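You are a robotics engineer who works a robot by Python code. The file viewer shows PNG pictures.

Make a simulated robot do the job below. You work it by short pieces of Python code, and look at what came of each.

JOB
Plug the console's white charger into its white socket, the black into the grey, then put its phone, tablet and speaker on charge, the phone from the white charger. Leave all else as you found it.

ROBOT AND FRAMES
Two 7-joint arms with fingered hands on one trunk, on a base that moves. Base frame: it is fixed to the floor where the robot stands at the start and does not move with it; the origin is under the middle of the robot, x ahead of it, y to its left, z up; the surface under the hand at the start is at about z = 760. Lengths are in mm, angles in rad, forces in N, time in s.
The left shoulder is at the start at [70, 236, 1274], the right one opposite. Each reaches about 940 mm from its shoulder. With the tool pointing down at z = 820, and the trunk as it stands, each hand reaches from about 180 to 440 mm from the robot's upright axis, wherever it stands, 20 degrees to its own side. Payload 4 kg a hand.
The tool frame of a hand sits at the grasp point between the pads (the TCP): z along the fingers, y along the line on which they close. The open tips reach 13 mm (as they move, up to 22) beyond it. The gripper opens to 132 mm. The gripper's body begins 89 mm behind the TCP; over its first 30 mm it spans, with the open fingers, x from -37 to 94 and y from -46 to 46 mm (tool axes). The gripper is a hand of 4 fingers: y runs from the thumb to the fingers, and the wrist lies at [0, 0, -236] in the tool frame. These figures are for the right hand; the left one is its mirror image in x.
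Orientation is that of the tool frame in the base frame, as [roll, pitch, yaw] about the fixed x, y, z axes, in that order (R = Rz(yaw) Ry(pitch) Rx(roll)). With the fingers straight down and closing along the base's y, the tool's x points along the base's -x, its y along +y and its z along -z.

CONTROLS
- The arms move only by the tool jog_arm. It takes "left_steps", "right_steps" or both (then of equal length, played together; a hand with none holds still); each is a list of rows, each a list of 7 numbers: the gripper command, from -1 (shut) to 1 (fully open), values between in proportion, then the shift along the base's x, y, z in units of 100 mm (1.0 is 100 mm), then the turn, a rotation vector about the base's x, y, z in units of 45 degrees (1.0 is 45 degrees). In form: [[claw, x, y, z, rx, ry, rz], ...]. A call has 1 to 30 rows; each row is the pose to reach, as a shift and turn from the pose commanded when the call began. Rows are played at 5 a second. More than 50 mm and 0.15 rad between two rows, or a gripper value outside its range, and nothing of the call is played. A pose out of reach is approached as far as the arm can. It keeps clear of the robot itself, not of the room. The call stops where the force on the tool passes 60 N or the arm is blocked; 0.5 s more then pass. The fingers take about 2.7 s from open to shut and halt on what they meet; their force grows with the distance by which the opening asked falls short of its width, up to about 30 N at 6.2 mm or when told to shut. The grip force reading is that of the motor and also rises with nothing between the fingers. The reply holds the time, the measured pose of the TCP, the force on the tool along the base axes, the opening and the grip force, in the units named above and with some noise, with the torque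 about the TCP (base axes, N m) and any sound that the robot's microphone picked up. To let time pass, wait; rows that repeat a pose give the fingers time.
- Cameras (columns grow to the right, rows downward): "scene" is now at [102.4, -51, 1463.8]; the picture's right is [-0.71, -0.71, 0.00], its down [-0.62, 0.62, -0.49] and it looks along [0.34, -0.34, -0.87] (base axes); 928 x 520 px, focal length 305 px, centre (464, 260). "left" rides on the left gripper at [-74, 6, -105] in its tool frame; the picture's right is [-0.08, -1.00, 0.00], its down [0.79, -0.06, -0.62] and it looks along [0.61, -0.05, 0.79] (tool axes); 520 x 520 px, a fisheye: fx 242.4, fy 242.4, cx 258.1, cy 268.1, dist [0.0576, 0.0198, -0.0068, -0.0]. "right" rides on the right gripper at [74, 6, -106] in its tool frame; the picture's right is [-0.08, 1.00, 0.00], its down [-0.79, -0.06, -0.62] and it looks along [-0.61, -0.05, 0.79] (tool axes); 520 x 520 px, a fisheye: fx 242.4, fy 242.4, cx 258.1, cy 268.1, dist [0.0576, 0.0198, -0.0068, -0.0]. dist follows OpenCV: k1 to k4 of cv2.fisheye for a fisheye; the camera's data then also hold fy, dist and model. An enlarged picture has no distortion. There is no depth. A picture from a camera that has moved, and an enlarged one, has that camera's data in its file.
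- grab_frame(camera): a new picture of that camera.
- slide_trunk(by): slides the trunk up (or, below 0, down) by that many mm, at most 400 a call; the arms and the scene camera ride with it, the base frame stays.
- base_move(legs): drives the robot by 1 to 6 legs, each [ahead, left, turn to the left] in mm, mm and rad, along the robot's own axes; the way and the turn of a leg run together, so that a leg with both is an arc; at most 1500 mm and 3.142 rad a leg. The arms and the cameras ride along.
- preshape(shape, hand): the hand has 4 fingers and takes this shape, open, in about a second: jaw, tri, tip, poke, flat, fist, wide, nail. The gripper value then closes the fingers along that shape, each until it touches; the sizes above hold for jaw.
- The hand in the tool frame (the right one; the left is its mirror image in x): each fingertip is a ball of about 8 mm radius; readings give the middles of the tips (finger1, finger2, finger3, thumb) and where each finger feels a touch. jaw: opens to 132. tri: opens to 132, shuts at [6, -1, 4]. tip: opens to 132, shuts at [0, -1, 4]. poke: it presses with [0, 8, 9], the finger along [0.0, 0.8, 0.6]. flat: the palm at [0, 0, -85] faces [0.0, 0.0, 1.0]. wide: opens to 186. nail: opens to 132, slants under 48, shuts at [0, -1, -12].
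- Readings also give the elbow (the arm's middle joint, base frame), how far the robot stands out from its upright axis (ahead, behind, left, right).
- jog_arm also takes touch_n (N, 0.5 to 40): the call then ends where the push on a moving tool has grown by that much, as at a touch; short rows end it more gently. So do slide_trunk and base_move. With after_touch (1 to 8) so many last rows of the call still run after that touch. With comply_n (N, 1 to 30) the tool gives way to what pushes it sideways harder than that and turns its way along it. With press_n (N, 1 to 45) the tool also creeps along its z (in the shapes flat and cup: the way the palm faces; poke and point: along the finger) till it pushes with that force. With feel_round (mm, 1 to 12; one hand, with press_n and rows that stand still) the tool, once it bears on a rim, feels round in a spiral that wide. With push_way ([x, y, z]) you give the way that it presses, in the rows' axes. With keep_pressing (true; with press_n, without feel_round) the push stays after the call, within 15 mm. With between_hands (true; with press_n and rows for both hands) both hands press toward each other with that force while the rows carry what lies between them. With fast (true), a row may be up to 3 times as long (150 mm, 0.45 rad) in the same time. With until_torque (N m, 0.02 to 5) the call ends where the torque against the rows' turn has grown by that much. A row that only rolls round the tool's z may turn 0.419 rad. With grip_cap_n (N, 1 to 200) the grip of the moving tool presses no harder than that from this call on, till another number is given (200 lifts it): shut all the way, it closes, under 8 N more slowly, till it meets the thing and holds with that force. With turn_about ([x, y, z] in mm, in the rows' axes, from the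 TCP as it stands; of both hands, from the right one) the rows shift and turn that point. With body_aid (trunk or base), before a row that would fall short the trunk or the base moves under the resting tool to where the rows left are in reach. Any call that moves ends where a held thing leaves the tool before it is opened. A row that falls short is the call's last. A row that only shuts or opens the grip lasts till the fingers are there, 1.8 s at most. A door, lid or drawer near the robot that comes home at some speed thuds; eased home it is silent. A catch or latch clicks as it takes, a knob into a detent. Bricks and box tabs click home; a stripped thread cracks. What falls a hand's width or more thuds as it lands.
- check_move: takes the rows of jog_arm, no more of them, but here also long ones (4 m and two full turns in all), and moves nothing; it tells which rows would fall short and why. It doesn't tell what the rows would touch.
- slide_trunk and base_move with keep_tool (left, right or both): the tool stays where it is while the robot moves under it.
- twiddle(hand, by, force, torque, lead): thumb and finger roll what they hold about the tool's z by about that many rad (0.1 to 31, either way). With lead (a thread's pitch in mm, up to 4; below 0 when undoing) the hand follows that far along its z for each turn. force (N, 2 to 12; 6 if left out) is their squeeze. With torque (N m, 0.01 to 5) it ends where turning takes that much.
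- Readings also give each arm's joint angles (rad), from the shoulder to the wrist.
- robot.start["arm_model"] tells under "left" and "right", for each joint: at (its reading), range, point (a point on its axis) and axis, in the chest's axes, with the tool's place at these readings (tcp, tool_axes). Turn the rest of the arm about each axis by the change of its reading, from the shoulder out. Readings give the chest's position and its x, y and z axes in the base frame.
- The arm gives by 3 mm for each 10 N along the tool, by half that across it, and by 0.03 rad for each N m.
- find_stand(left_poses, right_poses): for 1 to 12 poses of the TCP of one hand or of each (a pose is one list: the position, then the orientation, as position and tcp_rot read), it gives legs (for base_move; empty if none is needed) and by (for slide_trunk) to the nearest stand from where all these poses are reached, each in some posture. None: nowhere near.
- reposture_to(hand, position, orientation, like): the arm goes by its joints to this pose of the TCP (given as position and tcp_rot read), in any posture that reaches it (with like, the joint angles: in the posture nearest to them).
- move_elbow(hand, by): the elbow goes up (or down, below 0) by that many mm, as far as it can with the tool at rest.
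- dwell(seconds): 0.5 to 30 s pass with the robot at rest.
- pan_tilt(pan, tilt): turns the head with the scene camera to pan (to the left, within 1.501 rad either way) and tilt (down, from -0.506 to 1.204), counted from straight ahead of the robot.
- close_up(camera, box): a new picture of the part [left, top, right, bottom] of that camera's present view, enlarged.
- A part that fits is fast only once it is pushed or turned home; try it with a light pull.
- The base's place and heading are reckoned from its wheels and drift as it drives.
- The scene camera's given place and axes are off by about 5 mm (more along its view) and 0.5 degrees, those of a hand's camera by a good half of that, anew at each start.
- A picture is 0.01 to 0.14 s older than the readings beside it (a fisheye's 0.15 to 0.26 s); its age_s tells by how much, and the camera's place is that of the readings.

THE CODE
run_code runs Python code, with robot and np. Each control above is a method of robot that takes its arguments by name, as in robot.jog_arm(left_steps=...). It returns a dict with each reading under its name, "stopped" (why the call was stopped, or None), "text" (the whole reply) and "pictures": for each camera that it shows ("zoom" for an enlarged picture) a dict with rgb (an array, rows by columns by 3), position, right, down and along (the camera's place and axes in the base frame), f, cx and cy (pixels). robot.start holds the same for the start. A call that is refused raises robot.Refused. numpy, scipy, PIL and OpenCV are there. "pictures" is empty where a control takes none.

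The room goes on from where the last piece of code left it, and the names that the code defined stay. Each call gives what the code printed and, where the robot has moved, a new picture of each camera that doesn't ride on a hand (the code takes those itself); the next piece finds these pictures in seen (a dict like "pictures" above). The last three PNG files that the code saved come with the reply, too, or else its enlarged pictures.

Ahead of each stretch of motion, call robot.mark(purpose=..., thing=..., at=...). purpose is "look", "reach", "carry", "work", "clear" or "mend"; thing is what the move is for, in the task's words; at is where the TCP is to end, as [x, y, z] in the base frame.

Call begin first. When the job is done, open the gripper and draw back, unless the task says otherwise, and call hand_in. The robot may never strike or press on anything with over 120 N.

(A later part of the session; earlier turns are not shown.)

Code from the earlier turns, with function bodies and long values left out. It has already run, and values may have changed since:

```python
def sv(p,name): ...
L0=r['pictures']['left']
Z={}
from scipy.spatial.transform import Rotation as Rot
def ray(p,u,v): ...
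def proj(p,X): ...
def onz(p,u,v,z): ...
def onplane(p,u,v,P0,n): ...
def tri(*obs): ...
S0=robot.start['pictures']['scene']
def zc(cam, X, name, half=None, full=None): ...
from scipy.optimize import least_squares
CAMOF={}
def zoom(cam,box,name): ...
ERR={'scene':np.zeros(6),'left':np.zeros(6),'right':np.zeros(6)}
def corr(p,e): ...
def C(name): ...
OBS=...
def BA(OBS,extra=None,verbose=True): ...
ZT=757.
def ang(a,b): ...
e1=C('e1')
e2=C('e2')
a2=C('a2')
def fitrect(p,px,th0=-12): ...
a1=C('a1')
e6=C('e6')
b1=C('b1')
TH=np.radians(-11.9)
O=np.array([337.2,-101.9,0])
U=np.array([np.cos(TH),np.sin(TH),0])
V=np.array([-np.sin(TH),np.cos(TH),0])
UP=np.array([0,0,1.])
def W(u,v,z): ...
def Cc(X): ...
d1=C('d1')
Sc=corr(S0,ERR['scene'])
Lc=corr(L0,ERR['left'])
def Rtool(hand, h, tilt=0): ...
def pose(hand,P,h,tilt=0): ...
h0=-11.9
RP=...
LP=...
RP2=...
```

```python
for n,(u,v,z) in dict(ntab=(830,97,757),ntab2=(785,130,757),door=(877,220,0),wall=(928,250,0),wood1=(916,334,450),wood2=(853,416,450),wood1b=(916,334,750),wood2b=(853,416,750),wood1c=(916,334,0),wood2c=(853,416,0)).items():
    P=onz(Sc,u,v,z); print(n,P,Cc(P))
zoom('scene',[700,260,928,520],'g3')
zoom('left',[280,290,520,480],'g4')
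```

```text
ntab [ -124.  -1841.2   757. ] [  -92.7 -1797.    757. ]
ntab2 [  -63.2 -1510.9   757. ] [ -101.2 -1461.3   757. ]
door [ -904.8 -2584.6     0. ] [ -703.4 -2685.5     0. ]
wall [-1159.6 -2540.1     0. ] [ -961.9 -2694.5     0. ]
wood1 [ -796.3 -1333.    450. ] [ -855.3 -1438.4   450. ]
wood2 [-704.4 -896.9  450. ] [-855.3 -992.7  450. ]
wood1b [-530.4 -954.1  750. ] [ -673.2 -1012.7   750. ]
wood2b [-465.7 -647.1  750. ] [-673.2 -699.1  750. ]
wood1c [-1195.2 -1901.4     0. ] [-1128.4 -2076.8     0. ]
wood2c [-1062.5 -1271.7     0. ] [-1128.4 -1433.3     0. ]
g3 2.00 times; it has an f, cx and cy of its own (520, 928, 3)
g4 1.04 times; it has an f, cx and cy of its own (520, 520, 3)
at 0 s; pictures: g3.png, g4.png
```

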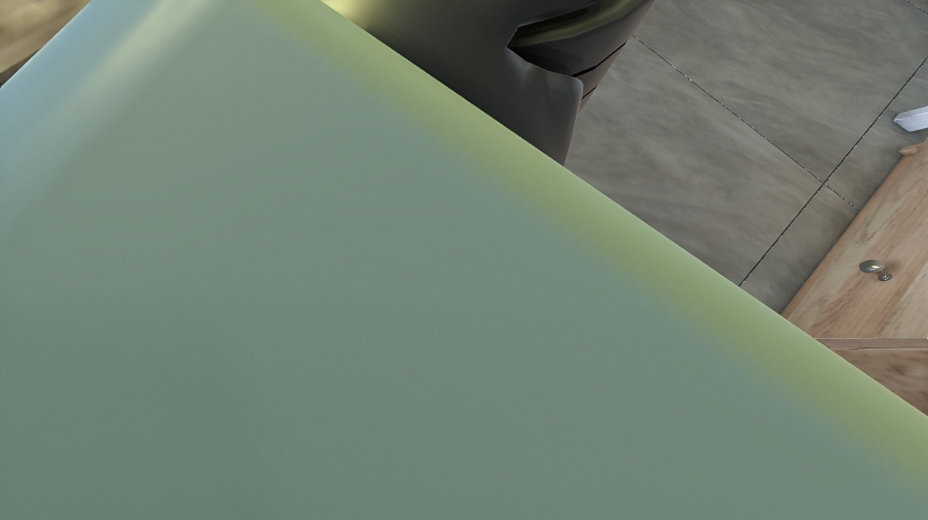

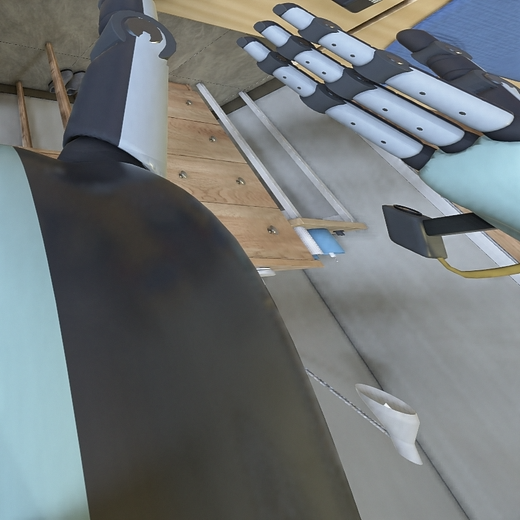

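```python
AM=robot.start['arm_model']
def fk(hand,q,pts=False):
    m=AM[hand]; R=np.eye(3); t=np.zeros(3); P=[]
    for i in range(7):
        p=np.array(m['point'][i]); a=np.array(m['axis'][i]); a=a/np.linalg.norm(a)
        P.append(R@p+t)
        Ri=Rot.from_rotvec(a*(q[i]-m['at'][i])).as_matrix()
        t=t+R@(p-Ri@p); R=R@Ri
    Rt=R@np.array(m['tool_axes']).T; pt=R@np.array(m['tcp'])+t
    return (pt,Rt,P) if pts else (pt,Rt)
def ik(hand,p,R,q0,w=0.02):
    rg=np.array(AM[hand]['range']); q0=np.clip(q0,rg[:,0]+1e-3,rg[:,1]-1e-3)
    def f(q):
        a,b=fk(hand,q); return np.r_[(a-p)/10,Rot.from_matrix(b@R.T).as_rotvec()*30,w*(q-q0), 0.01*((q-rg.mean(1))/(rg[:,1]-rg[:,0])*2)**4]
    s=least_squares(f,q0,bounds=(rg[:,0],rg[:,1])); return s.x,np.linalg.norm(s.fun[:6])
def test(hand,seq,stand=(-215,-330),zc=1274,q=None):
    q=np.array(AM[hand]['at']) if q is None else q
    p,R=fk(hand,q); hcur=None
    for name,(u,v,z),h,hfrom in seq:
        p1=np.array([u-stand[0]-4,v-stand[1]+3,z-zc]); p0,_=fk(hand,q)
        for s in np.linspace(0,1,9)[1:]:
            q,e=ik(hand,p0+(p1-p0)*s,Rtool(hand,hfrom+(h-hfrom)*s),q)
        print(hand,name,np.round(q,2).tolist(),'err %.2f'%e,'elbow',fk(hand,q,True)[2][3])
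test('left',[('wch',(75,-185,785),341,180),('sock',(432,-192,916),360,341),('wA',(119,-77,762),164,360),('port',(395,-192,916),360,164),('wC',(177,-47,762),162,360),('ph',(255,-129,793),360,162)])
test('right',[('bch',(139,-481,790),-8,0),('sock',(432,-437,916),0,-8),('oA',(211,-357,762),-83,0),('port',(395,-437,905),0,-83),('b2',(101,-326,762),-150,0),('port',(395,-437,925),0,-150),('b1',(72,-267,762),-160,0),('tab',(255,-328,793),0,-160),('sp',(255,-550,800),0,0)])
```

```text
left wch [1.41, 0.55, -2.13, 2.26, -1.13, -0.5, 1.31] err 0.00 elbow [370.2 396.5 -64.1]
left sock [1.72, 0.22, -2.1, 1.1, -1.19, 0.35, 0.9] err 0.00 elbow [409.1 288.2  37.8]
left wA [1.55, 0.85, -2.34, 2.15, -0.88, -0.41, -2.26] err 0.00 elbow [312.3 483.7 -27.5]
left port [1.67, 0.34, -1.91, 1.29, -1.31, 0.17, 0.95] err 0.00 elbow [402.4 327.7  22.6]
left wC [1.58, 0.87, -2.31, 1.99, -0.88, -0.27, -2.44] err 0.00 elbow [306.8 489.8 -19.5]
left ph [1.35, 0.7, -1.82, 1.77, -1.22, -0.24, 1.05] err 0.00 elbow [343.9 437.7 -68.5]
right bch [1.33, 0.64, -1.91, 2.11, -1.24, -0.41, 1.57] err 0.00 elbow [ 351.8 -415.6  -79.2]
right sock [1.72, 0.15, -2.1, 1.05, -1.19, 0.37, 0.94] err 0.00 elbow [ 412.  -257.3   36.5]
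right oA [1.33, 0.23, -1.92, 1.66, -1.19, -0.26, 2.86] err 0.00 elbow [ 398.7 -283.2  -90.2]
right port [1.76, 0.22, -2.14, 1.3, -1.11, 0.32, 1.1] err 0.00 elbow [ 407.3 -283.3   51.1]
right b2 [-0.23, -0.24, -0.36, 1.92, -0.96, -1.94, 2.29] err 0.00 elbow [  18.9 -140.  -331.9]
right port [0.59, -0.13, -0.19, 1.44, 0.0, -2.01, -1.34] err 2.35 elbow [ 284.8 -180.7 -265.5]
right b1 [0.11, 0.09, -1.15, 1.89, 0.48, -1.88, 1.91] err 0.00 elbow [ 116.8 -237.9 -344. ]
right tab [0.18, -0.21, -0.37, 1.63, -0.39, -1.9, -0.8] err 0.00 elbow [ 156.3 -149.6 -325.4]
right sp [0.07, -0.05, 0.02, 1.88, -0.14, -1.96, -1.46] err 0.00 elbow [ 122.3 -215.8 -342.7]
at 0 s; pictures: none, as the robot has not moved
```

```python
ST=dict(robot.start)
def upd(r):
    for k,v in r.items():
        if k not in('pictures',): ST[k]=v
    return r
def leg(p0,th0,p1,th1):
    d=np.array(p1[:2])-p0[:2]; dt=th1-th0; a=-(th0+dt/2); c,s=np.cos(a),np.sin(a); k=np.sinc(dt/2/np.pi)
    return [float((c*d[0]-s*d[1])/k),float((s*d[0]+c*d[1])/k),float(dt)]
p0=np.array([-1.6,0.8]); p1=W(-315,-290,0); p2=W(-235,-330,0)
legs=[leg(p0,0,p1,TH),leg(p1,TH,p2,TH)]; print(legs,p2)
robot.mark(purpose='reach',thing='white charger',at=[372,-298,785])
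r=upd(robot.base_move(legs=legs)); print(r['text'])
r=upd(robot.pan_tilt(pan=0.0,tilt=1.0)); print(r['text'])
```

```text
[[4.263823580102122, -323.39210212306887, -0.20769418098732523], [80.00000000000003, -39.99999999999997, 0.0]] [  39.2 -376.3    0. ]
t: 3.7
left_position: [491.3, -561.6, 952.8]
left_tcp_rot: [3.138, -0.001, 2.943]
left_force: [-0.2, -0.9, 0.2]
left_torque: [-0.03, -0.01, -0.02]
left_opening: 131.8
left_grasp_force: 0.0
left_shape: jaw
left_fingertips: [[-22.4, 74.4, 5.0], [0.4, 73.3, 4.7], [23.2, 74.1, 5.1], [0.3, -75.9, 4.2]]
left_joint angles: [1.662, -0.065, -1.707, 1.45, -1.44, 0.106, -1.625]
left_elbow: [481.8, -280.0, 1303.6]
right_position: [337.1, -894.6, 903.8]
right_tcp_rot: [3.14, -0.003, 2.942]
right_force: [0.5, -0.3, 0.4]
right_torque: [0.02, -0.01, -0.03]
right_opening: 131.8
right_grasp_force: 0.1
right_shape: jaw
right_fingertips: [[23.5, 73.4, 5.6], [-0.7, 73.5, 4.7], [-23.0, 73.3, 5.6], [-0.6, -74.7, 3.9]]
right_joint angles: [1.182, 1.456, -1.325, 2.016, -1.461, -0.101, 0.55]
right_elbow: [64.0, -966.6, 1255.2]
trunk travel left (down, up): [-753.0, 187.0]
robot x, y, heading: [42.6, -374.9, -0.198]
stands out: [576.0, 288.0, 294.0, 651.0]
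chest position: [47.4, -377.3, 1273.5]
chest axes: [[0.9804, -0.1972, -0.0034], [0.1972, 0.9804, 0.0023], [0.0029, -0.003, 1.0]]
head pan, tilt: [-0.785, 1.059]
t: 5.2
left_position: [491.1, -561.6, 952.8]
left_tcp_rot: [3.138, -0.001, 2.942]
left_force: [-0.2, -0.3, -0.7]
left_torque: [-0.03, 0.01, 0.0]
left_opening: 131.8
left_grasp_force: 0.1
left_shape: jaw
left_fingertips: [[-22.4, 74.4, 5.0], [0.4, 73.3, 4.7], [23.2, 74.1, 5.1], [0.3, -75.9, 4.2]]
left_joint angles: [1.662, -0.066, -1.709, 1.449, -1.438, 0.106, -1.627]
left_elbow: [481.8, -280.0, 1303.6]
right_position: [337.0, -894.7, 903.7]
right_tcp_rot: [3.14, -0.003, 2.942]
right_force: [-0.2, 0.2, 0.2]
right_torque: [-0.02, 0.04, 0.03]
right_opening: 131.8
right_grasp_force: 0.0
right_shape: jaw
right_fingertips: [[23.5, 73.4, 5.6], [-0.7, 73.5, 4.7], [-23.0, 73.3, 5.6], [-0.6, -74.7, 3.9]]
right_joint angles: [1.182, 1.456, -1.325, 2.014, -1.461, -0.101, 0.548]
right_elbow: [63.9, -966.6, 1257.3]
trunk travel left (down, up): [-753.0, 187.0]
robot x, y, heading: [42.4, -374.8, -0.198]
stands out: [576.0, 288.0, 294.0, 650.0]
chest position: [47.0, -377.0, 1273.5]
chest axes: [[0.9804, -0.1972, -0.0032], [0.1972, 0.9804, 0.0022], [0.0027, -0.0028, 1.0]]
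head pan, tilt: [-0.002, 1.002]
at 5 s; pictures: scene
```

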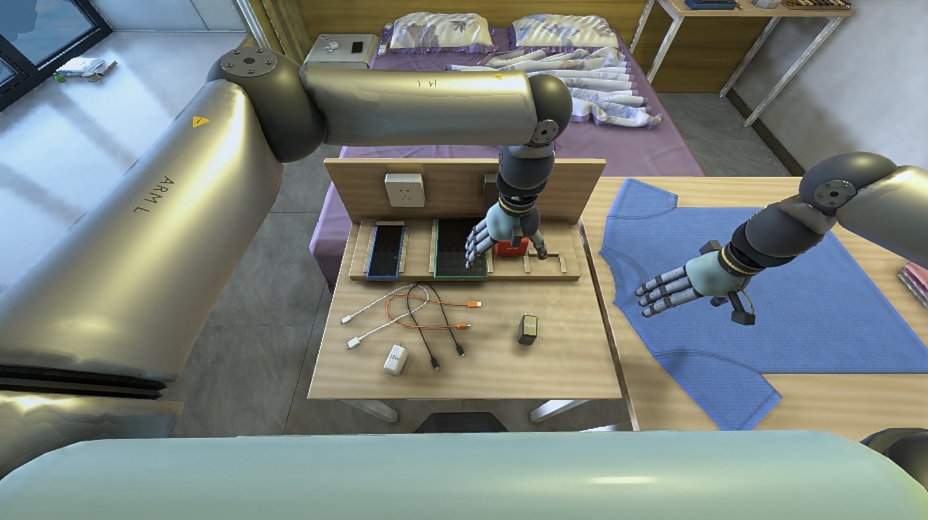

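```python
def grab(cam,name):
    p=robot.grab_frame(camera=cam)['pictures'][cam]; Z[name]=p; CAMOF[name]=cam; sv(p,name+'.png'); return p
grab('scene','s1')
zoom('scene',[455,205,610,292],'h1')
grab('left','l1'); grab('right','r1')
```

```text
h1 5.98 times; it has an f, cx and cy of its own (520, 928, 3)
at 5 s; pictures: h1.png, l1.png, r1.png
```

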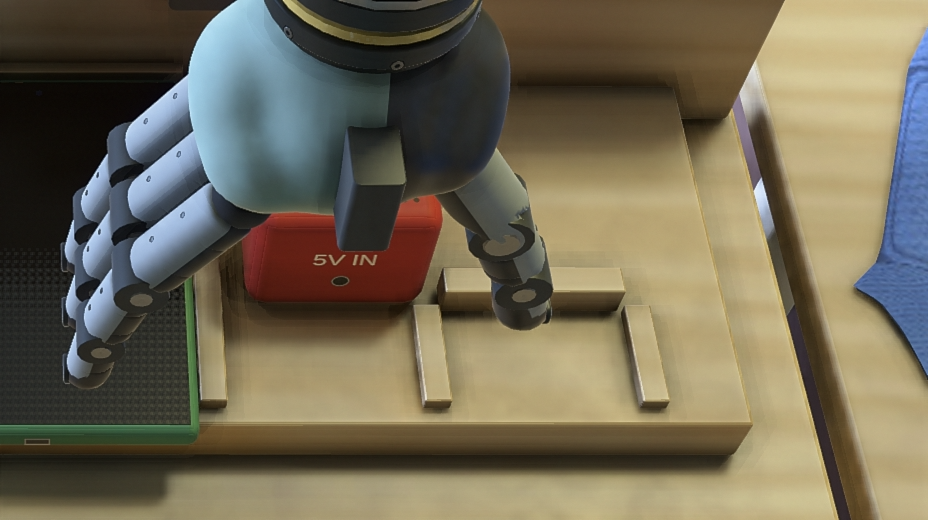

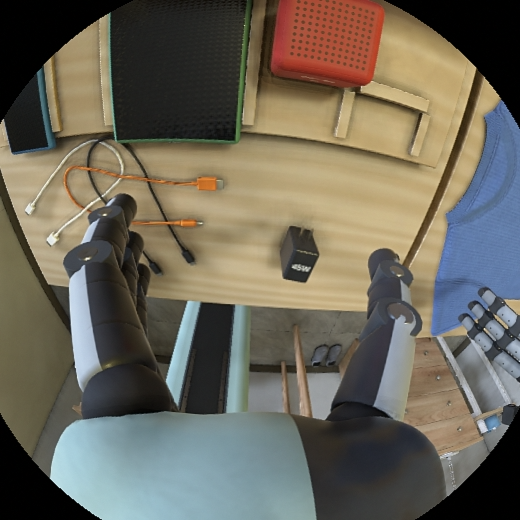

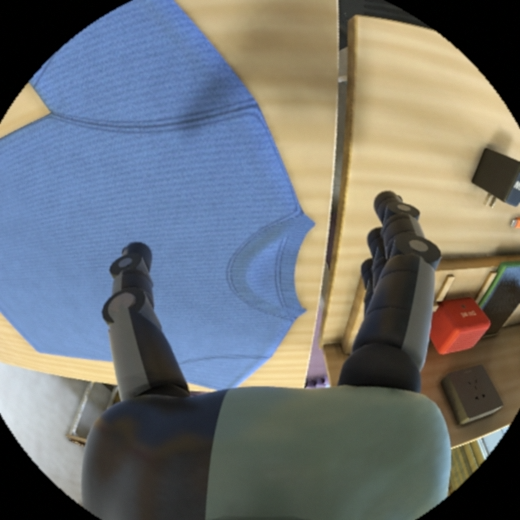

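```python
zoom('scene',[325,300,480,387],'h2')
zoom('scene',[350,155,505,242],'h3')
zoom('scene',[420,280,575,367],'h4')
```

```text
h2 5.98 times; it has an f, cx and cy of its own (520, 928, 3)
h3 5.98 times; it has an f, cx and cy of its own (520, 928, 3)
h4 5.98 times; it has an f, cx and cy of its own (520, 928, 3)
at 5 s; pictures: h2.png, h3.png, h4.png
```

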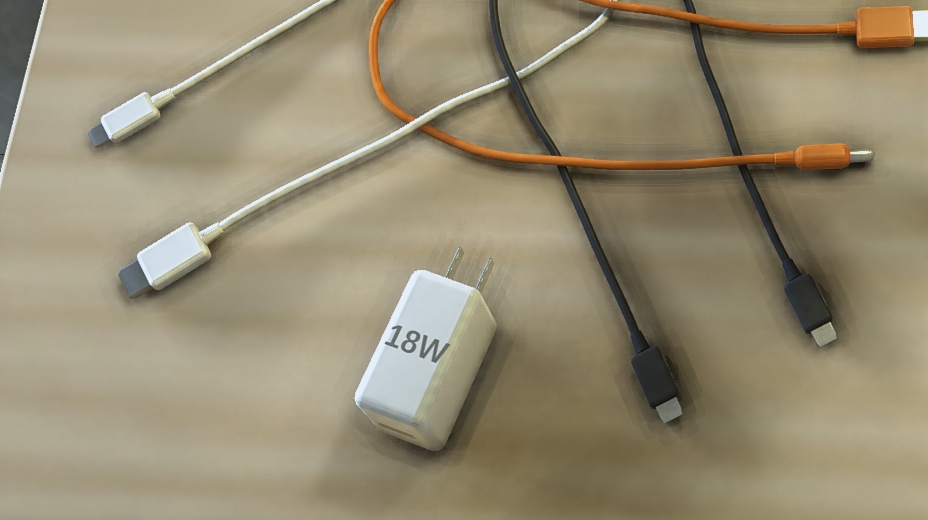

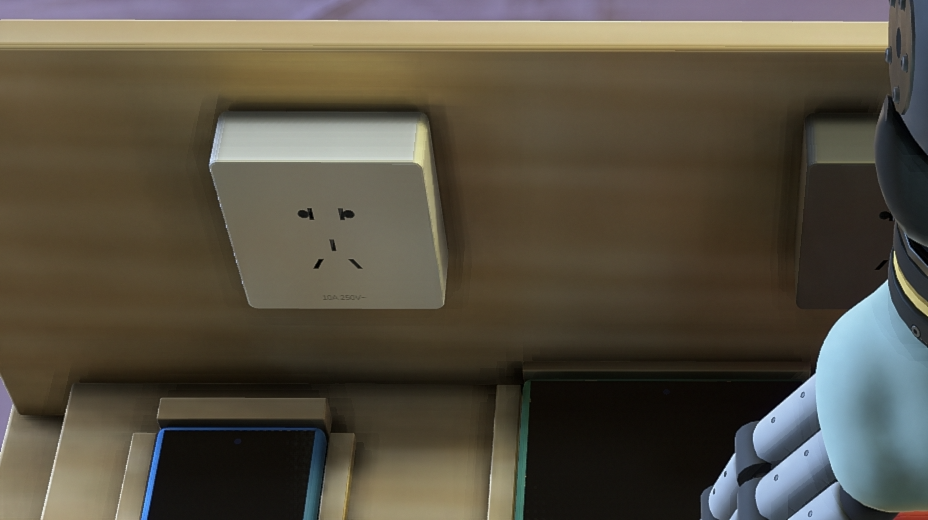

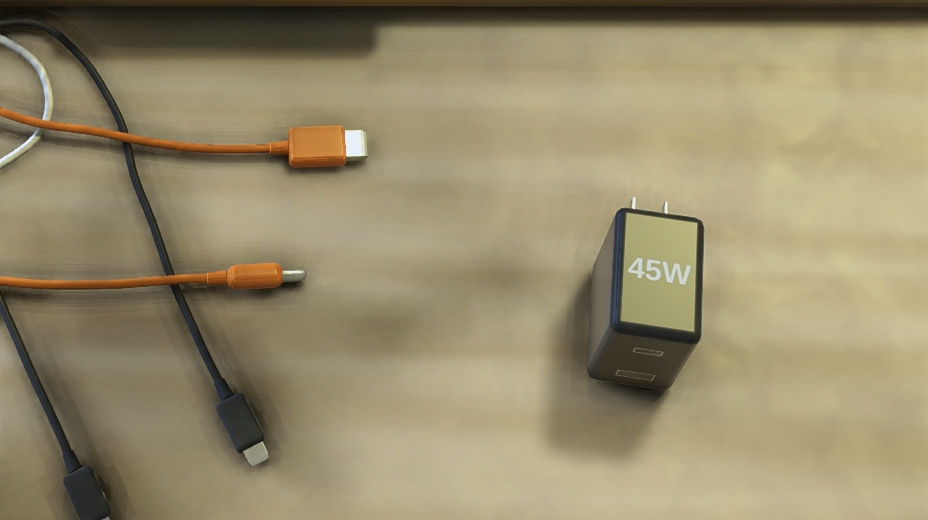

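```python
zoom('left',[255,210,345,300],'i1')
zoom('left',[145,160,245,285],'i2')
zoom('left',[255,0,445,170],'i3')
```

```text
i1 5.49 times; it has an f, cx and cy of its own (520, 520, 3)
i2 3.72 times; it has an f, cx and cy of its own (520, 520, 3)
i3 0.99 times; it has an f, cx and cy of its own (520, 520, 3)
at 5 s; pictures: i1.png, i2.png, i3.png
```

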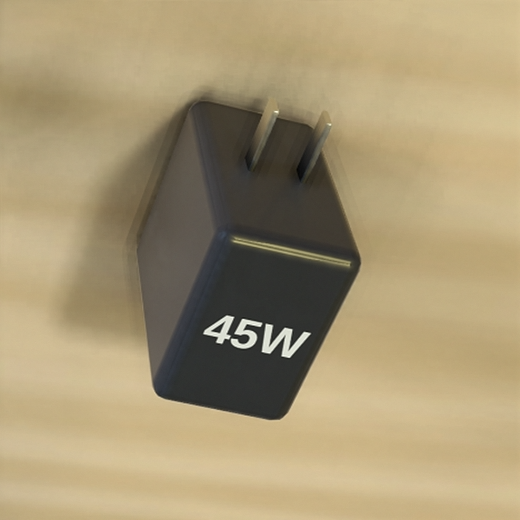

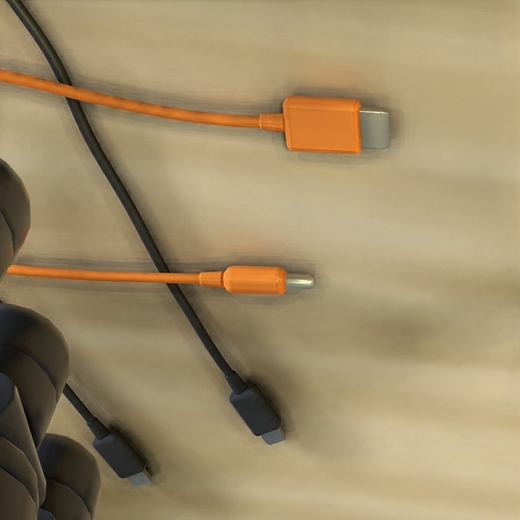

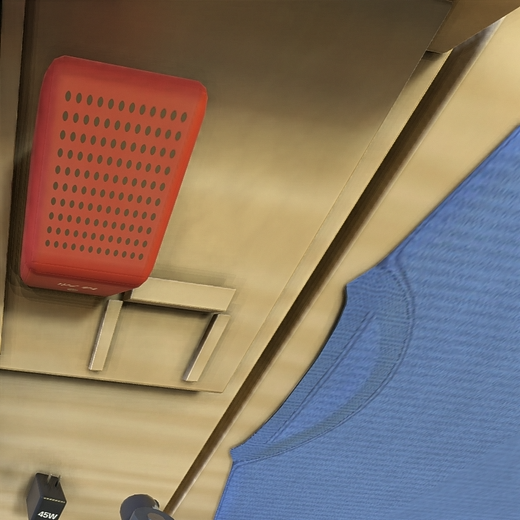

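```python
zoom('right',[425,285,500,360],'j1')
zoom('right',[435,358,510,430],'j2')
zoom('right',[460,140,520,215],'j3')
```

```text
j1 3.27 times; it has an f, cx and cy of its own (520, 520, 3)
j2 1.27 times; it has an f, cx and cy of its own (520, 520, 3)
j3 2.87 times; it has an f, cx and cy of its own (520, 520, 3)
at 5 s; pictures: j1.png, j2.png, j3.png
```

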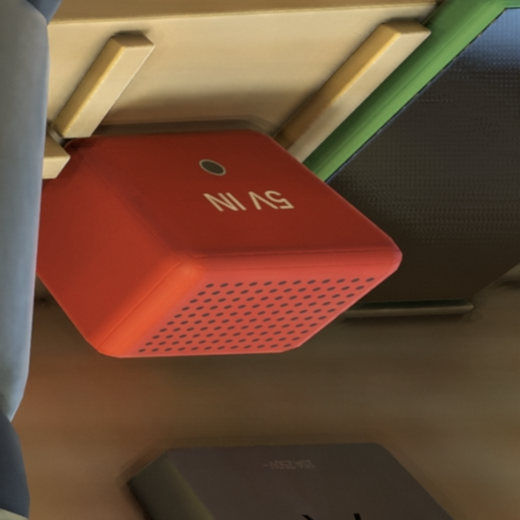

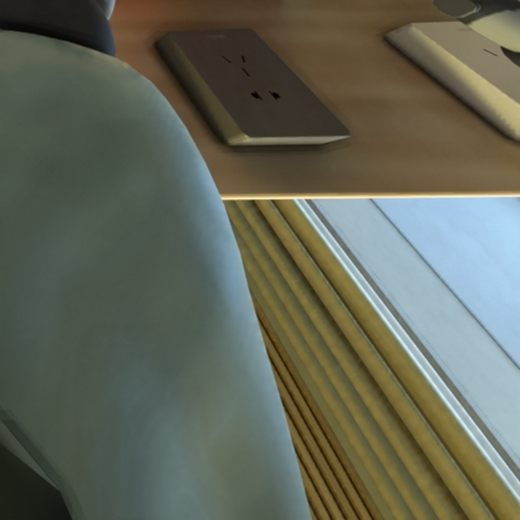

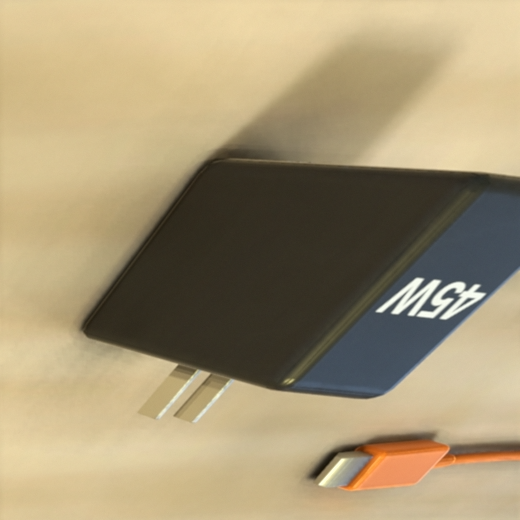

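```python
zoom('scene',[345,215,500,302],'h5')
zoom('scene',[295,335,450,422],'h6')
zoom('scene',[490,335,645,422],'h7')
```

```text
h5 5.98 times; it has an f, cx and cy of its own (520, 928, 3)
h6 5.98 times; it has an f, cx and cy of its own (520, 928, 3)
h7 5.98 times; it has an f, cx and cy of its own (520, 928, 3)
at 5 s; pictures: h5.png, h6.png, h7.png
```

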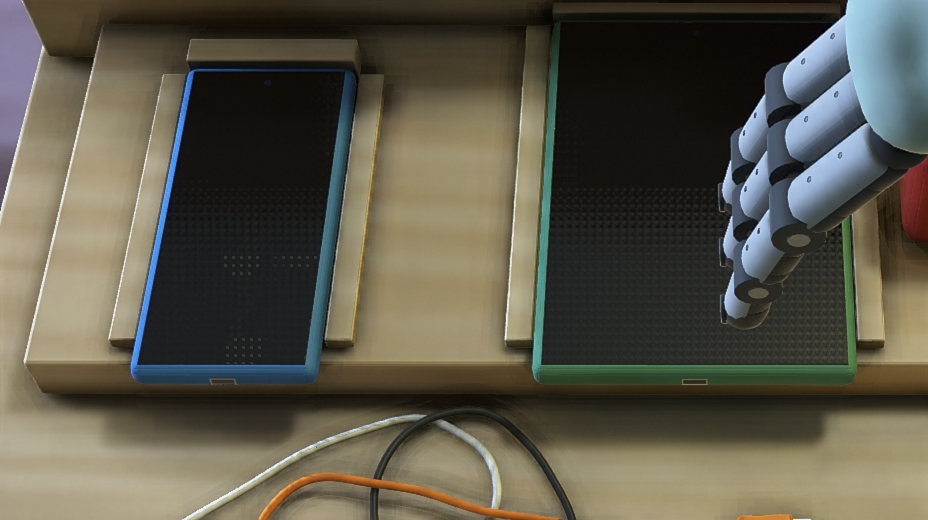

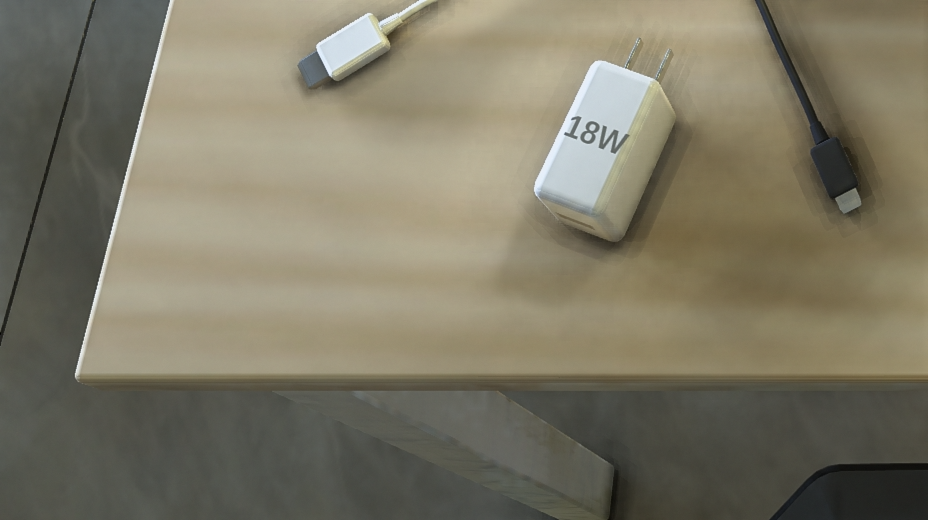

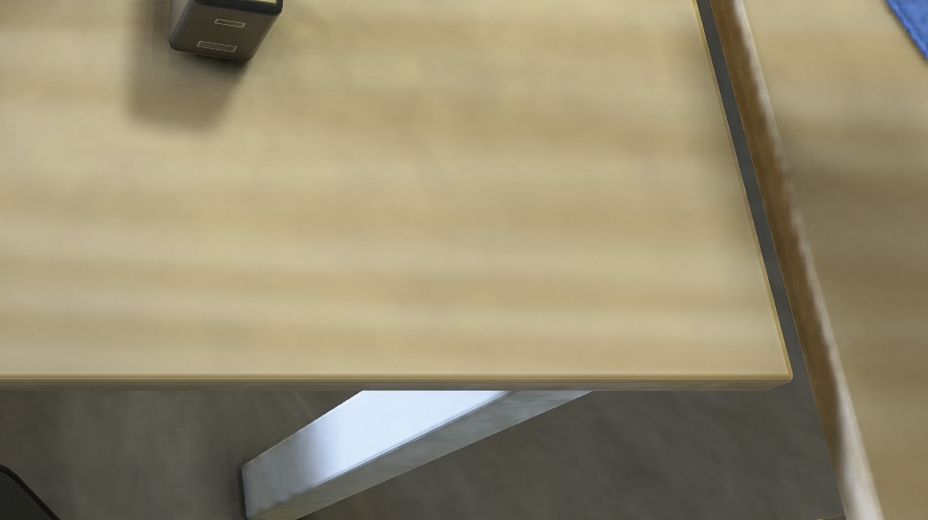

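```python
OLD=set(k for k in Z if k[0] in 'abcdefg')
def add(k,*o): OBS.setdefault(k,[]); OBS[k]+=list(o)
OBS['tabport']=[o for o in OBS['tabport'] if o[0]!='e3']; OBS['phport']=[o for o in OBS['phport'] if o[0]!='e3']
add('tcorner',('h6',78,376)); add('wA',('h2',172,254)); add('wC',('h2',128,115))
add('b1',('h2',654,376),('i2',120,453)); add('b2',('h2',808,304),('i2',255,411))
add('barreltip',('h4',305,275),('i2',314,282)); add('oA',('h4',316,146),('i2',322,124),('d2',212,387),('j3',402,465))
add('tabFL',('h5',541,365)); add('tabport',('h5',694,382)); add('phFL',('h5',138,364)); add('phFR',('h5',307,364)); add('phport',('h5',222,381)); add('tabBL',('h5',556,22))
add('t45',('h4',659,271),('i1',256,337),('j3',432,298)); add('t18',('h2',417,344))
add('wsL',('h3',311,214),('a2',243,334)); add('wsR',('h3',340,214),('a2',266,324)); add('wsE',('h3',333,245),('a2',263,360))
add('gsL',('a2',668,163),('j2',272,95),('h3',891,215)); add('gsR',('a2',688,155),('j2',258,96)); add('gsE',('a2',679,191),('j2',246,72))
add('jack',('h1',340,281),('j1',212,168))
add('bpC',('h4',648,352),('b1',247,238),('d1',554,409)); add('bpA',('h4',635,376),('b1',297,216),('d1',545,440))
add('bpinL',('h4',634,197),('i1',276,110)); add('bpinR',('h4',666,203),('i1',330,121))
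add('wp',('a1',553,416),('h2',396,431)); add('wpinL',('h2',460,248),('a1',508,291)); add('wpinR',('h2',491,259),('a1',534,286))
add('railR',('h1',654,401),('i3',190,380),('d1',511,174))
OFF=np.zeros(3); GE={}
def gkey(n): return (CAMOF[n],tuple(np.round(np.array(Z[n]['position'])/1.5).astype(int)//1) if False else GRP.get(n,n))
GRP={n:('old' if n in OLD else 'st1') for n in Z}
def corr2(n,E,off,ge):
    p=corr(Z[n],E[CAMOF[n]]+ge.get(gkey(n),0))
    if n in OLD:
        R=Rot.from_euler('z',off[2]).as_matrix(); c=np.array([450,-400,0])
        p['position']=R@(p['position']-c)+c+[off[0],off[1],0]
        for a in('right','down','along'): p[a]=R@p[a]
    return p
def C(n): return corr2(n,ERR,OFF,GE)
def BA(OBS,extra=None,verbose=True,show=None):
    global OFF,GE
    names=list(OBS); cams=['scene','left','right']
    groups=sorted(set(gkey(n) for k in names for n,_,_ in OBS[k]))
    X0=np.array([tri(*[(C(n),u,v) for n,u,v in OBS[k]])[0] for k in names])
    sig={'scene':np.array([3,3,5,.006,.006,.006]),'left':np.array([2,2,3,.004,.004,.004]),'right':np.array([2,2,3,.004,.004,.004])}
    so=np.array([15,15,.03]); sg=np.array([.4,.4,.4,.0012,.0012,.0012]); n0=21+6*len(groups)
    def f(x,det=False):
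        E={c:x[6*i:6*i+6]*sig[c] for i,c in enumerate(cams)}; off=x[18:21]*so
        ge={g:x[21+6*i:27+6*i]*sg for i,g in enumerate(groups)}
        X=x[n0:].reshape(-1,3); r=list(x[:n0]); cache={};D={}
        for k,Xk in zip(names,X):
            for n,u,v in OBS[k]:
                if n not in cache: cache[n]=corr2(n,E,off,ge)
                p=cache[n]; dist=np.linalg.norm(Xk-p['position']); dz=(Xk-p['position'])@p['along']
                sc=dist/p['f'] if p.get('model')=='fisheye' else dz*np.sqrt(dz/dist)/p['f']
                e=(proj(p,Xk)-[u,v])*sc; s=np.hypot(0.25,1.2*sc)
                r+=list(e/s); D.setdefault(k,[]).append(np.round(np.linalg.norm(e),1))
        if extra: r+=list(extra(dict(zip(names,X))))
        return (E,off,ge,dict(zip(names,X)),D) if det else np.array(r)
    x0=np.r_[np.concatenate([ERR[c]/sig[c] for c in cams]),OFF/so,np.concatenate([GE.get(g,np.zeros(6))/sg for g in groups]),X0.ravel()]
    s=least_squares(f,x0,loss='soft_l1',f_scale=2,max_nfev=25)
    E,OFF,GE,X,D=f(s.x,True); ERR.update(E)
    if verbose:
        for c in cams: print(c,E[c][:3],np.degrees(E[c][3:]).round(2).tolist())
        print('off',OFF[:2],np.degrees(OFF[2]))
        for k in (show or names): print(k,X[k],Cc(X[k]),[float(a) for a in D[k]])
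    return X
def extra(X):
    return [(X['tabFL'][2]-X['tabBL'][2])/.5,(X['tabBR'][2]-X['tabBL'][2])/.5,(X['phFL'][2]-X['phFR'][2])/.5,(X['b1'][2]-X['b2'][2])/.5,(X['b1'][2]-X['wC'][2])/.5,(X['wA'][2]-X['oA'][2])/.5,(X['wsL'][2]-X['wsR'][2])/.3,(X['gsL'][2]-X['gsR'][2])/.3]
import time; t=time.time(); X=BA(OBS,extra); print(time.time()-t)
```

```text
scene [ 3.4 -2.7  2.7] [0.2, 0.55, 0.17]
left [ 0.3 -0.8  1.9] [0.01, 0.29, -0.5]
right [-0.2 -0.8 -4.5] [-0.21, -0.01, 0.03]
off [ 1.9 -0.5] 0.03146371362891543
tcorner [ 338.9 -104.4  756.6] [  2.1  -2.1 756.6] [1.0, 0.2, 0.8]
wA [ 438.5 -203.9  765.1] [120.2 -78.9 765.1] [0.6, 0.5, 1.0, 0.4]
wC [ 501.4 -186.9  763.4] [178.2 -49.3 763.4] [0.2, 0.1, 0.2]
b1 [ 354.4 -380.4  763.5] [  74.3 -268.9  763.5] [0.6, 0.6, 0.3, 0.3, 0.6]
b2 [ 369.9 -442.8  763.5] [ 102.2 -326.8  763.5] [0.5, 0.1, 0.3, 0.6, 0.2]
barreltip [ 423.1 -480.3  763.6] [ 162.  -352.6  763.6] [1.1, 0.2, 2.1, 0.7, 0.3]
tabFL [ 555.3 -417.8  799.5] [ 278.5 -264.2  799.5] [0.9, 0.6, 1.1, 0.3]
tabport [ 538.7 -480.1  791.9] [ 275.2 -328.5  791.9] [0.1, 0.1, 0.1]
phFL [ 592.1 -252.   797.2] [280.3 -94.3 797.2] [0.1, 0.7, 0.5]
phFR [ 578.3 -321.   796.8] [ 281.1 -164.7  796.8] [0.2, 0.8, 0.4]
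phport [ 579.4 -284.7  792.2] [ 274.7 -129.   792.2] [0.3, 0.2]
tabBL [ 739.1 -455.   799.6] [ 466.  -262.6  799.6] [1.0, 1.6, 0.9]
tabBR [ 711.3 -582.2  799.8] [ 465.1 -392.8  799.8] [0.6, 0.9]
x1 [ 447.  -355.7  761.2] [ 159.7 -225.7  761.2] [0.8, 0.7, 0.7]
x2 [ 431.5 -427.7  761.5] [ 159.4 -299.4  761.5] [0.9, 0.7, 0.8]
t45 [ 376.7 -603.5  819.9] [ 142.1 -482.6  819.9] [0.4, 0.5, 0.1, 0.7, 0.1]
t18 [ 373.2 -300.4  803.6] [  76.1 -186.9  803.6] [0.1, 0.3, 0.5]
oA [ 476.3 -496.9  764.6] [ 217.5 -357.8  764.6] [0.2, 1.2, 0.5, 0.2]
wsL [ 737.2 -372.8  926.8] [ 447.2 -182.6  926.8] [0.1, 0.2]
wsR [ 734.9 -384.6  926.8] [ 447.4 -194.7  926.8] [0.1, 0.1]
wsE [ 736.8 -379.   908.3] [ 448.1 -188.7  908.3] [0.0, 0.0]
gsL [ 689.3 -607.7  925.7] [ 448.8 -422.3  925.7] [0.6, 0.5, 0.5]
gsR [ 686.5 -620.1  925.8] [ 448.7 -435.1  925.8] [0.1, 0.2]
gsE [ 687.3 -614.   908. ] [ 448.2 -428.9  908. ] [0.2, 0.5]
jack [ 580.8 -624.   808.8] [ 346.  -460.7  808.8] [0.1, 0.1]
bpC [ 353.3 -594.7  802.5] [ 117.4 -478.9  802.5] [0.2, 0.1, 0.1]
bpA [ 353.3 -595.   773.7] [ 117.4 -479.2  773.7] [0.2, 0.2, 0.3]
bpinL [ 416.9 -611.9  791.9] [ 183.2 -482.6  791.9] [0.1, 0.1]
bpinR [ 412.3 -624.   790.8] [ 181.1 -495.4  790.8] [0.0, 0.0]
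wp [ 350.5 -286.7  779.8] [  51.2 -178.1  779.8] [0.3, 0.2]
wpinL [ 411.4 -316.6  783.6] [ 116.9 -194.8  783.6] [0.1, 0.1]
wpinR [ 405.1 -327.6  782.7] [ 113.  -206.8  782.7] [0.1, 0.1]
railR [ 504.7 -744.7  790. ] [ 296.4 -594.4  790. ] [0.2, 0.2, 0.3]
9.719552040100098
at 5 s; pictures: none, as the robot has not moved
```

```python
ZT=757.5; H0=np.degrees(TH)
def cur(hand): return np.array(ST[hand+'_position'],float),Rot.from_euler('xyz',ST[hand+'_tcp_rot']).as_matrix()
GRIP={'left':1.0,'right':1.0}
def gval(mm): return float(np.clip(mm/66-1,-1,1))
def ease(n):
    t=np.arange(1,n+1)/n; a=0.25; vm=1/(1-a)
    return np.where(t<a,vm*t*t/(2*a),np.where(t>1-a,1-vm*(1-t)**2/(2*a),vm*(t-a/2)))
from scipy.interpolate import PchipInterpolator
def mkrows(hand,P,R=None,via=(),g=None,n=None,dyaw=None,step=42,rstep=0.135,gspan=(0,1),rspan=(0,1)):
    p0,R0=cur(hand); pts=np.array([p0]+[np.array(v,float) for v in via]+[np.array(P,float)])
    seg=np.linalg.norm(np.diff(pts,axis=0),axis=1); L=seg.sum()
    sk=np.r_[0,np.cumsum(seg)]/max(L,1e-9)
    path=PchipInterpolator(sk,pts) if len(pts)>2 else (lambda s:pts[0]+(pts[-1]-pts[0])*s)
    R=R0 if R is None else R
    yaw=0. if dyaw is None else np.radians(dyaw)
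    rest=Rot.from_matrix(Rot.from_euler('z',-yaw).as_matrix()@R@R0.T).as_rotvec()
    A=np.hypot(yaw,np.linalg.norm(rest))/(rspan[1]-rspan[0])
    if n is None: n=int(np.clip(np.ceil(max(L/step,A/rstep)/0.75),2,30))
    g0=GRIP[hand]; g1=g0 if g is None else g; rows=[]
    ss=ease(n) if n>3 else np.arange(1,n+1)/n
    for s in ss:
        sr=np.clip((s-rspan[0])/(rspan[1]-rspan[0]),0,1); sg=np.clip((s-gspan[0])/(gspan[1]-gspan[0]),0,1)
        rv=(Rot.from_euler('z',yaw*sr)*Rot.from_rotvec(rest*sr)).as_rotvec()
        rows.append([float(g0+(g1-g0)*sg)]+list(map(float,(path(s)-p0)/100))+list(map(float,rv/(np.pi/4))))
    return rows
def brief(r,hands=('left','right')):
    print('t',r.get('t'),'stopped:',r.get('stopped'))
    keys=['position','tcp_rot','force','torque','opening','grasp_force','shape','fingertips','joint angles','elbow']
    known=set(h+'_'+k for h in('left','right') for k in keys)|{'t','stopped','text','pictures','trunk travel left (down, up)','robot x, y, heading','stands out','chest position','chest axes','head pan, tilt'}
    for h in hands:
        p,R=cur(h); f=np.array(r[h+'_force'])
        print(h,'pos',p,'uvz',Cc(p),'rot',r[h+'_tcp_rot'],'F(uvz)',np.array([f@U,f@V,f[2]]),'T',r[h+'_torque'],'open',r[h+'_opening'],'gf',r[h+'_grasp_force'],'\n  q',r[h+'_joint angles'],'tips',r[h+'_fingertips'])
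    print('  base',r.get('robot x, y, heading'),'chest',r.get('chest position'))
    for k in r:
        if k not in known: print('  ',k,':',r[k])
    for l in r['text'].split('\n'):
        if l.split(':')[0] not in r: print('  >',l)
def jog(hand,rows,**kw):
    r=upd(robot.jog_arm(**{hand+'_steps':rows},**kw)); GRIP[hand]=rows[-1][0]; brief(r,(hand,)); return r
def chk(hand,rows): print(robot.check_move(**{hand+'_steps':rows})['text'])
def unit(h): return np.array([np.cos(np.radians(h)),np.sin(np.radians(h)),0])
WCH=np.array([372.9,-300.3,780.3]); hW=-31.5
rows=mkrows('left',WCH+[0,0,85],Rtool('left',hW),via=[[430,-400,935]],dyaw=160,g=gval(70))
print(len(rows)); chk('left',rows)
```

```text
28
every row is in reach
left fingertips at the last pose, as now bent (base frame): [[314.0, -351.0, 860.0], [334.0, -363.0, 860.0], [354.0, -375.0, 860.0], [412.0, -235.0, 861.0]]
at 5 s; pictures: scene
```

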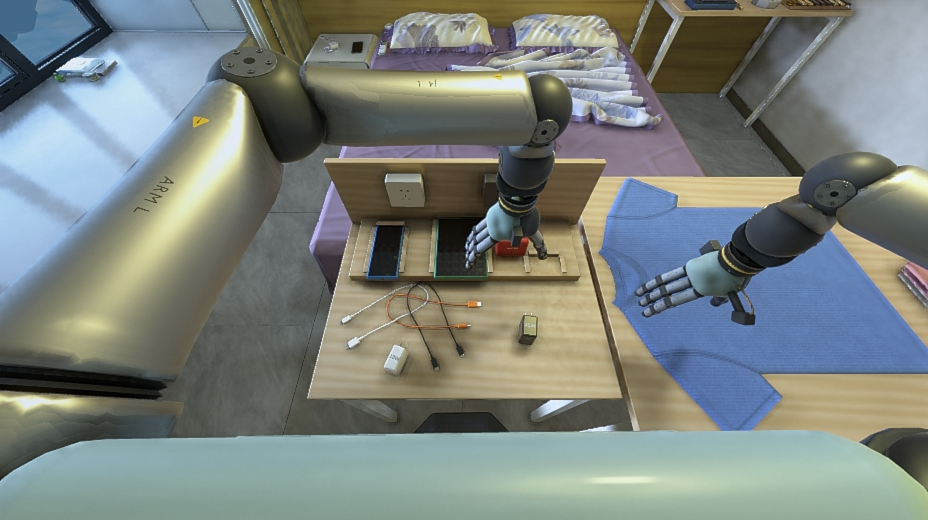

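```python
robot.mark(purpose='reach',thing='white charger',at=[373,-300,785])
r=upd(robot.preshape(shape='tri',hand='left')); brief(r,('left',))
rows=mkrows('left',WCH+[0,0,75],Rtool('left',hW),via=[[430,-400,935]],dyaw=160,g=gval(62))
r=jog('left',rows)
grab('left','l2')
```

```text
t 6.1 stopped: None
left pos [ 491.1 -561.6  952.8] uvz [ 245.4 -418.1  952.8] rot [3.138, -0.001, 2.942] F(uvz) [0.2 0.2 0.4] T [0.01, -0.01, 0.01] open 131.9 gf 0.1 
  q [1.662, -0.066, -1.709, 1.449, -1.438, 0.106, -1.627] tips [[-22.4, 74.4, 5.0], [0.4, 73.3, 4.7], [22.2, 98.6, -9.9], [0.2, -75.5, 3.1]]
  base [42.4, -374.8, -0.198] chest [47.0, -377.0, 1273.5]
t 12.7 stopped: None
left pos [ 372.  -299.5  852.7] uvz [  74.8 -186.2  852.7] rot [-3.135, 0.002, -0.545] F(uvz) [-0.5 -0.2  0. ] T [0.02, -0.02, 0.01] open 61.7 gf 0.0 
  q [1.597, 0.545, -2.044, 2.386, -1.234, -0.314, 1.435] tips [[-23.6, 39.2, 4.8], [0.3, 39.3, 5.5], [22.6, 101.6, -12.1], [0.8, -41.1, 3.4]]
  base [42.4, -374.8, -0.198] chest [46.5, -375.9, 1271.5]
   left joints allow a turn about the tool's z of : [4.363, -1.571]
at 13 s; pictures: scene, l2.png
```

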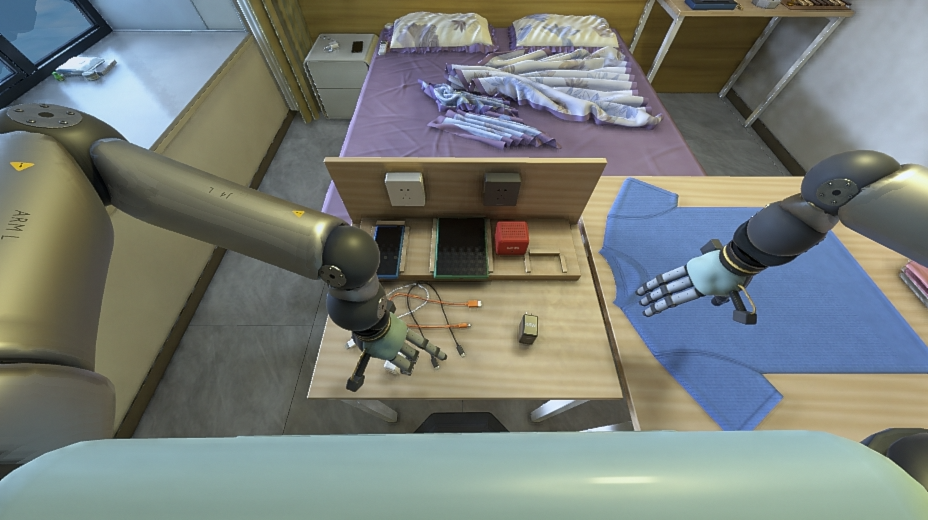

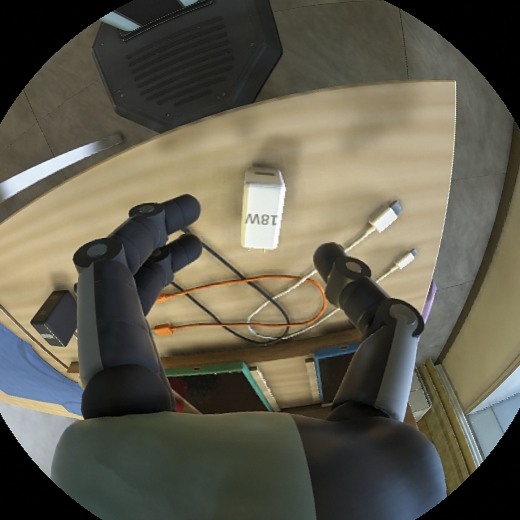

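```python
def newgrp(g,*names):
    for n in names: GRP[n]=g
zoom('left',[215,160,315,260],'k1'); zoom('left',[345,190,430,285],'k2'); zoom('scene',[440,165,610,262],'k3'); newgrp('v2','k1','k2','k3','l2')
for k in('t18','wp','wpinL','wpinR'): print(k,proj(C('k1'),X[k]))
for k in('wA','wC'): print(k,proj(C('k2'),X[k]))
for k in('gsL','gsR','gsE','jack'): print(k,proj(C('k3'),X[k]))
```

```text
k1 4.81 times; it has an f, cx and cy of its own (520, 520, 3)
k2 4.50 times; it has an f, cx and cy of its own (520, 520, 3)
k3 5.36 times; it has an f, cx and cy of its own (520, 928, 3)
t18 [204.8 320.1]
wp [220.   82.2]
wpinL [221.6 480. ]
wpinR [151.6 473.6]
wA [180.7 185.2]
wC [298.7 385.7]
gsL [328.5 134.8]
gsR [356.3 135.1]
gsE [338.7 163.6]
jack [395.7 463.2]
at 13 s; pictures: k1.png, k2.png, k3.png
```

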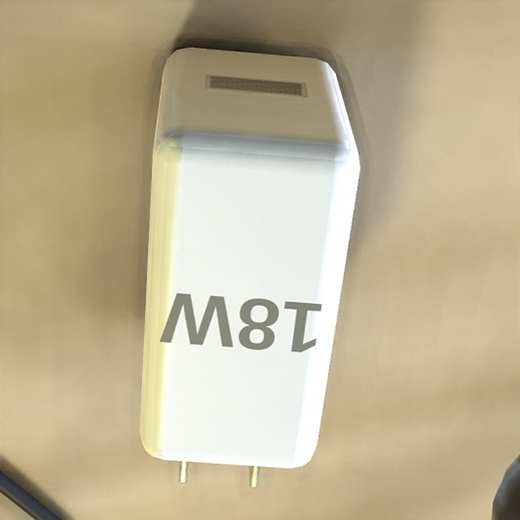

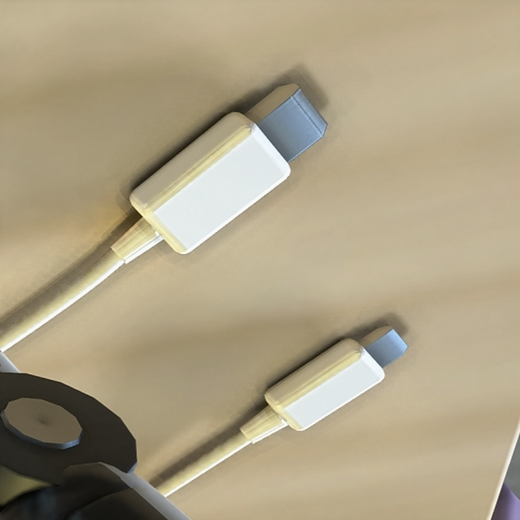

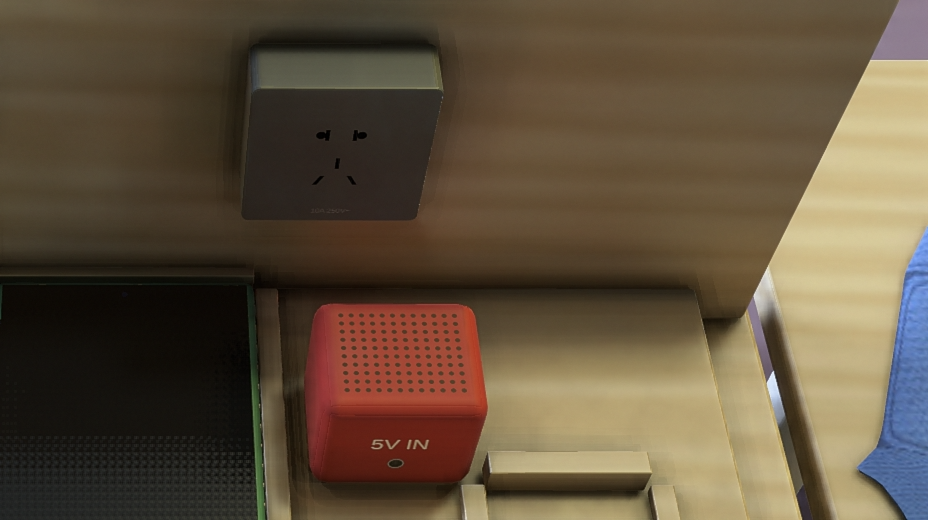

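```python
add('t18',('k1',241,323)); add('wp',('k1',255,85)); add('wpinL',('k1',254,486)); add('wpinR',('k1',183,482))
add('wA',('k2',221,193)); add('wC',('k2',335,395))
add('gsL',('k3',328,135)); add('gsR',('k3',355,135)); add('gsE',('k3',337,163)); add('jack',('k3',395,463))
add('tcorner',('l2',456,82))
X=BA(OBS,extra)
def tool(hand,P):
    p,R=cur(hand); return R.T@(np.array(P)-p)
for k in('t18','wp','wpinL','wpinR'): print(k,tool('left',X[k]))
```

```text
scene [ 3.  -1.8  3.1] [0.26, 0.38, 0.19]
left [-2.1 -1.2  2.1] [0.02, 0.2, -0.63]
right [ 2.5 -0.4 -4.3] [-0.27, 0.13, 0.02]
off [ 1.8 -0.9] 0.007897687368404115
tcorner [ 339.7 -102.3  758.1] [  2.6   0.1 758.1] [1.2, 0.1, 0.5, 1.0]
wA [ 439.3 -201.2  766.7] [120.4 -76.2 766.7] [0.2, 0.6, 1.1, 0.6, 0.4]
wC [ 502.  -184.3  765.1] [178.2 -46.6 765.1] [0.1, 0.1, 0.4, 0.3]
b1 [ 355.3 -377.7  764.6] [  74.6 -266.1  764.6] [0.5, 0.5, 0.4, 0.3, 0.7]
b2 [ 370.7 -439.9  764.5] [ 102.5 -323.9  764.5] [0.6, 0.0, 0.3, 0.6, 0.1]
barreltip [ 423.8 -477.4  764.4] [ 162.2 -349.5  764.4] [1.1, 0.2, 1.9, 0.6, 0.3]
tabFL [ 555.7 -414.9  800.6] [ 278.3 -261.2  800.6] [0.9, 0.6, 1.3, 0.4]
tabport [ 539.3 -477.1  792.8] [ 275.1 -325.5  792.8] [0.1, 0.1, 0.1]
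phFL [ 592.3 -249.3  798.6] [280.  -91.7 798.6] [0.3, 0.6, 0.6]
phFR [ 578.5 -318.2  798.2] [ 280.7 -161.9  798.2] [0.2, 1.0, 0.4]
phport [ 579.6 -282.1  793.9] [ 274.3 -126.4  793.9] [0.3, 0.3]
tabBL [ 739.5 -451.9  800.7] [ 465.8 -259.6  800.7] [0.9, 1.4, 1.0]
tabBR [ 711.6 -578.8  800.9] [ 464.7 -389.4  800.9] [0.6, 0.8]
x1 [ 447.6 -352.9  762.2] [ 159.8 -222.9  762.2] [0.9, 0.7, 0.7]
x2 [ 432.2 -424.9  762.4] [ 159.6 -296.4  762.4] [1.0, 0.7, 0.9]
t45 [ 377.6 -600.4  820.5] [ 142.3 -479.4  820.5] [0.4, 0.5, 0.1, 0.6, 0.1]
t18 [ 373.6 -298.1  804.6] [  76.  -184.5  804.6] [0.4, 0.5, 0.2, 0.3]
oA [ 476.8 -493.9  765.8] [ 217.5 -354.8  765.8] [0.2, 1.4, 0.5, 0.1]
wsL [ 737.  -370.2  928. ] [ 446.5 -180.1  928. ] [0.2, 0.2]
wsR [ 734.7 -382.   928.1] [ 446.7 -192.1  928.1] [0.1, 0.1]
wsE [ 736.6 -376.2  909.6] [ 447.4 -186.1  909.6] [0.0, 0.0]
gsL [ 689.1 -604.5  926.7] [ 448.  -419.2  926.7] [0.4, 0.4, 0.5, 0.2]
gsR [ 686.5 -616.8  926.7] [ 447.9 -431.8  926.7] [0.1, 0.2, 0.1]
gsE [ 687.5 -610.6  908.9] [ 447.7 -425.5  908.9] [0.2, 0.4, 0.2]
jack [ 581.3 -620.7  809.7] [ 345.9 -457.3  809.7] [0.0, 0.0, 0.1]
bpC [ 354.3 -591.7  802.9] [ 117.7 -475.7  802.9] [0.3, 0.1, 0.2]
bpA [ 354.3 -591.9  774.2] [ 117.8 -475.9  774.2] [0.3, 0.2, 0.2]
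bpinL [ 417.8 -608.7  792.4] [ 183.4 -479.3  792.4] [0.2, 0.1]
bpinR [ 413.2 -620.8  791.3] [ 181.4 -492.1  791.3] [0.1, 0.0]
wp [ 350.9 -284.6  781.4] [  51.  -175.9  781.4] [0.8, 0.1, 0.2]
wpinL [ 412.1 -314.   784.8] [ 117.  -192.1  784.8] [0.0, 0.1, 0.0]
wpinR [ 405.7 -325.   784.6] [ 113.  -204.2  784.6] [0.1, 0.4, 0.1]
railR [ 505.4 -740.9  790.7] [ 296.4 -590.6  790.7] [0.2, 0.4, 0.2]
t18 [ 0.7 -1.7 48.1]
wp [-25.7  -1.4  71.3]
wpinL [41.9 -7.9 67.9]
wpinR [42.1  4.8 68. ]
at 13 s; pictures: none, as the robot has not moved
```

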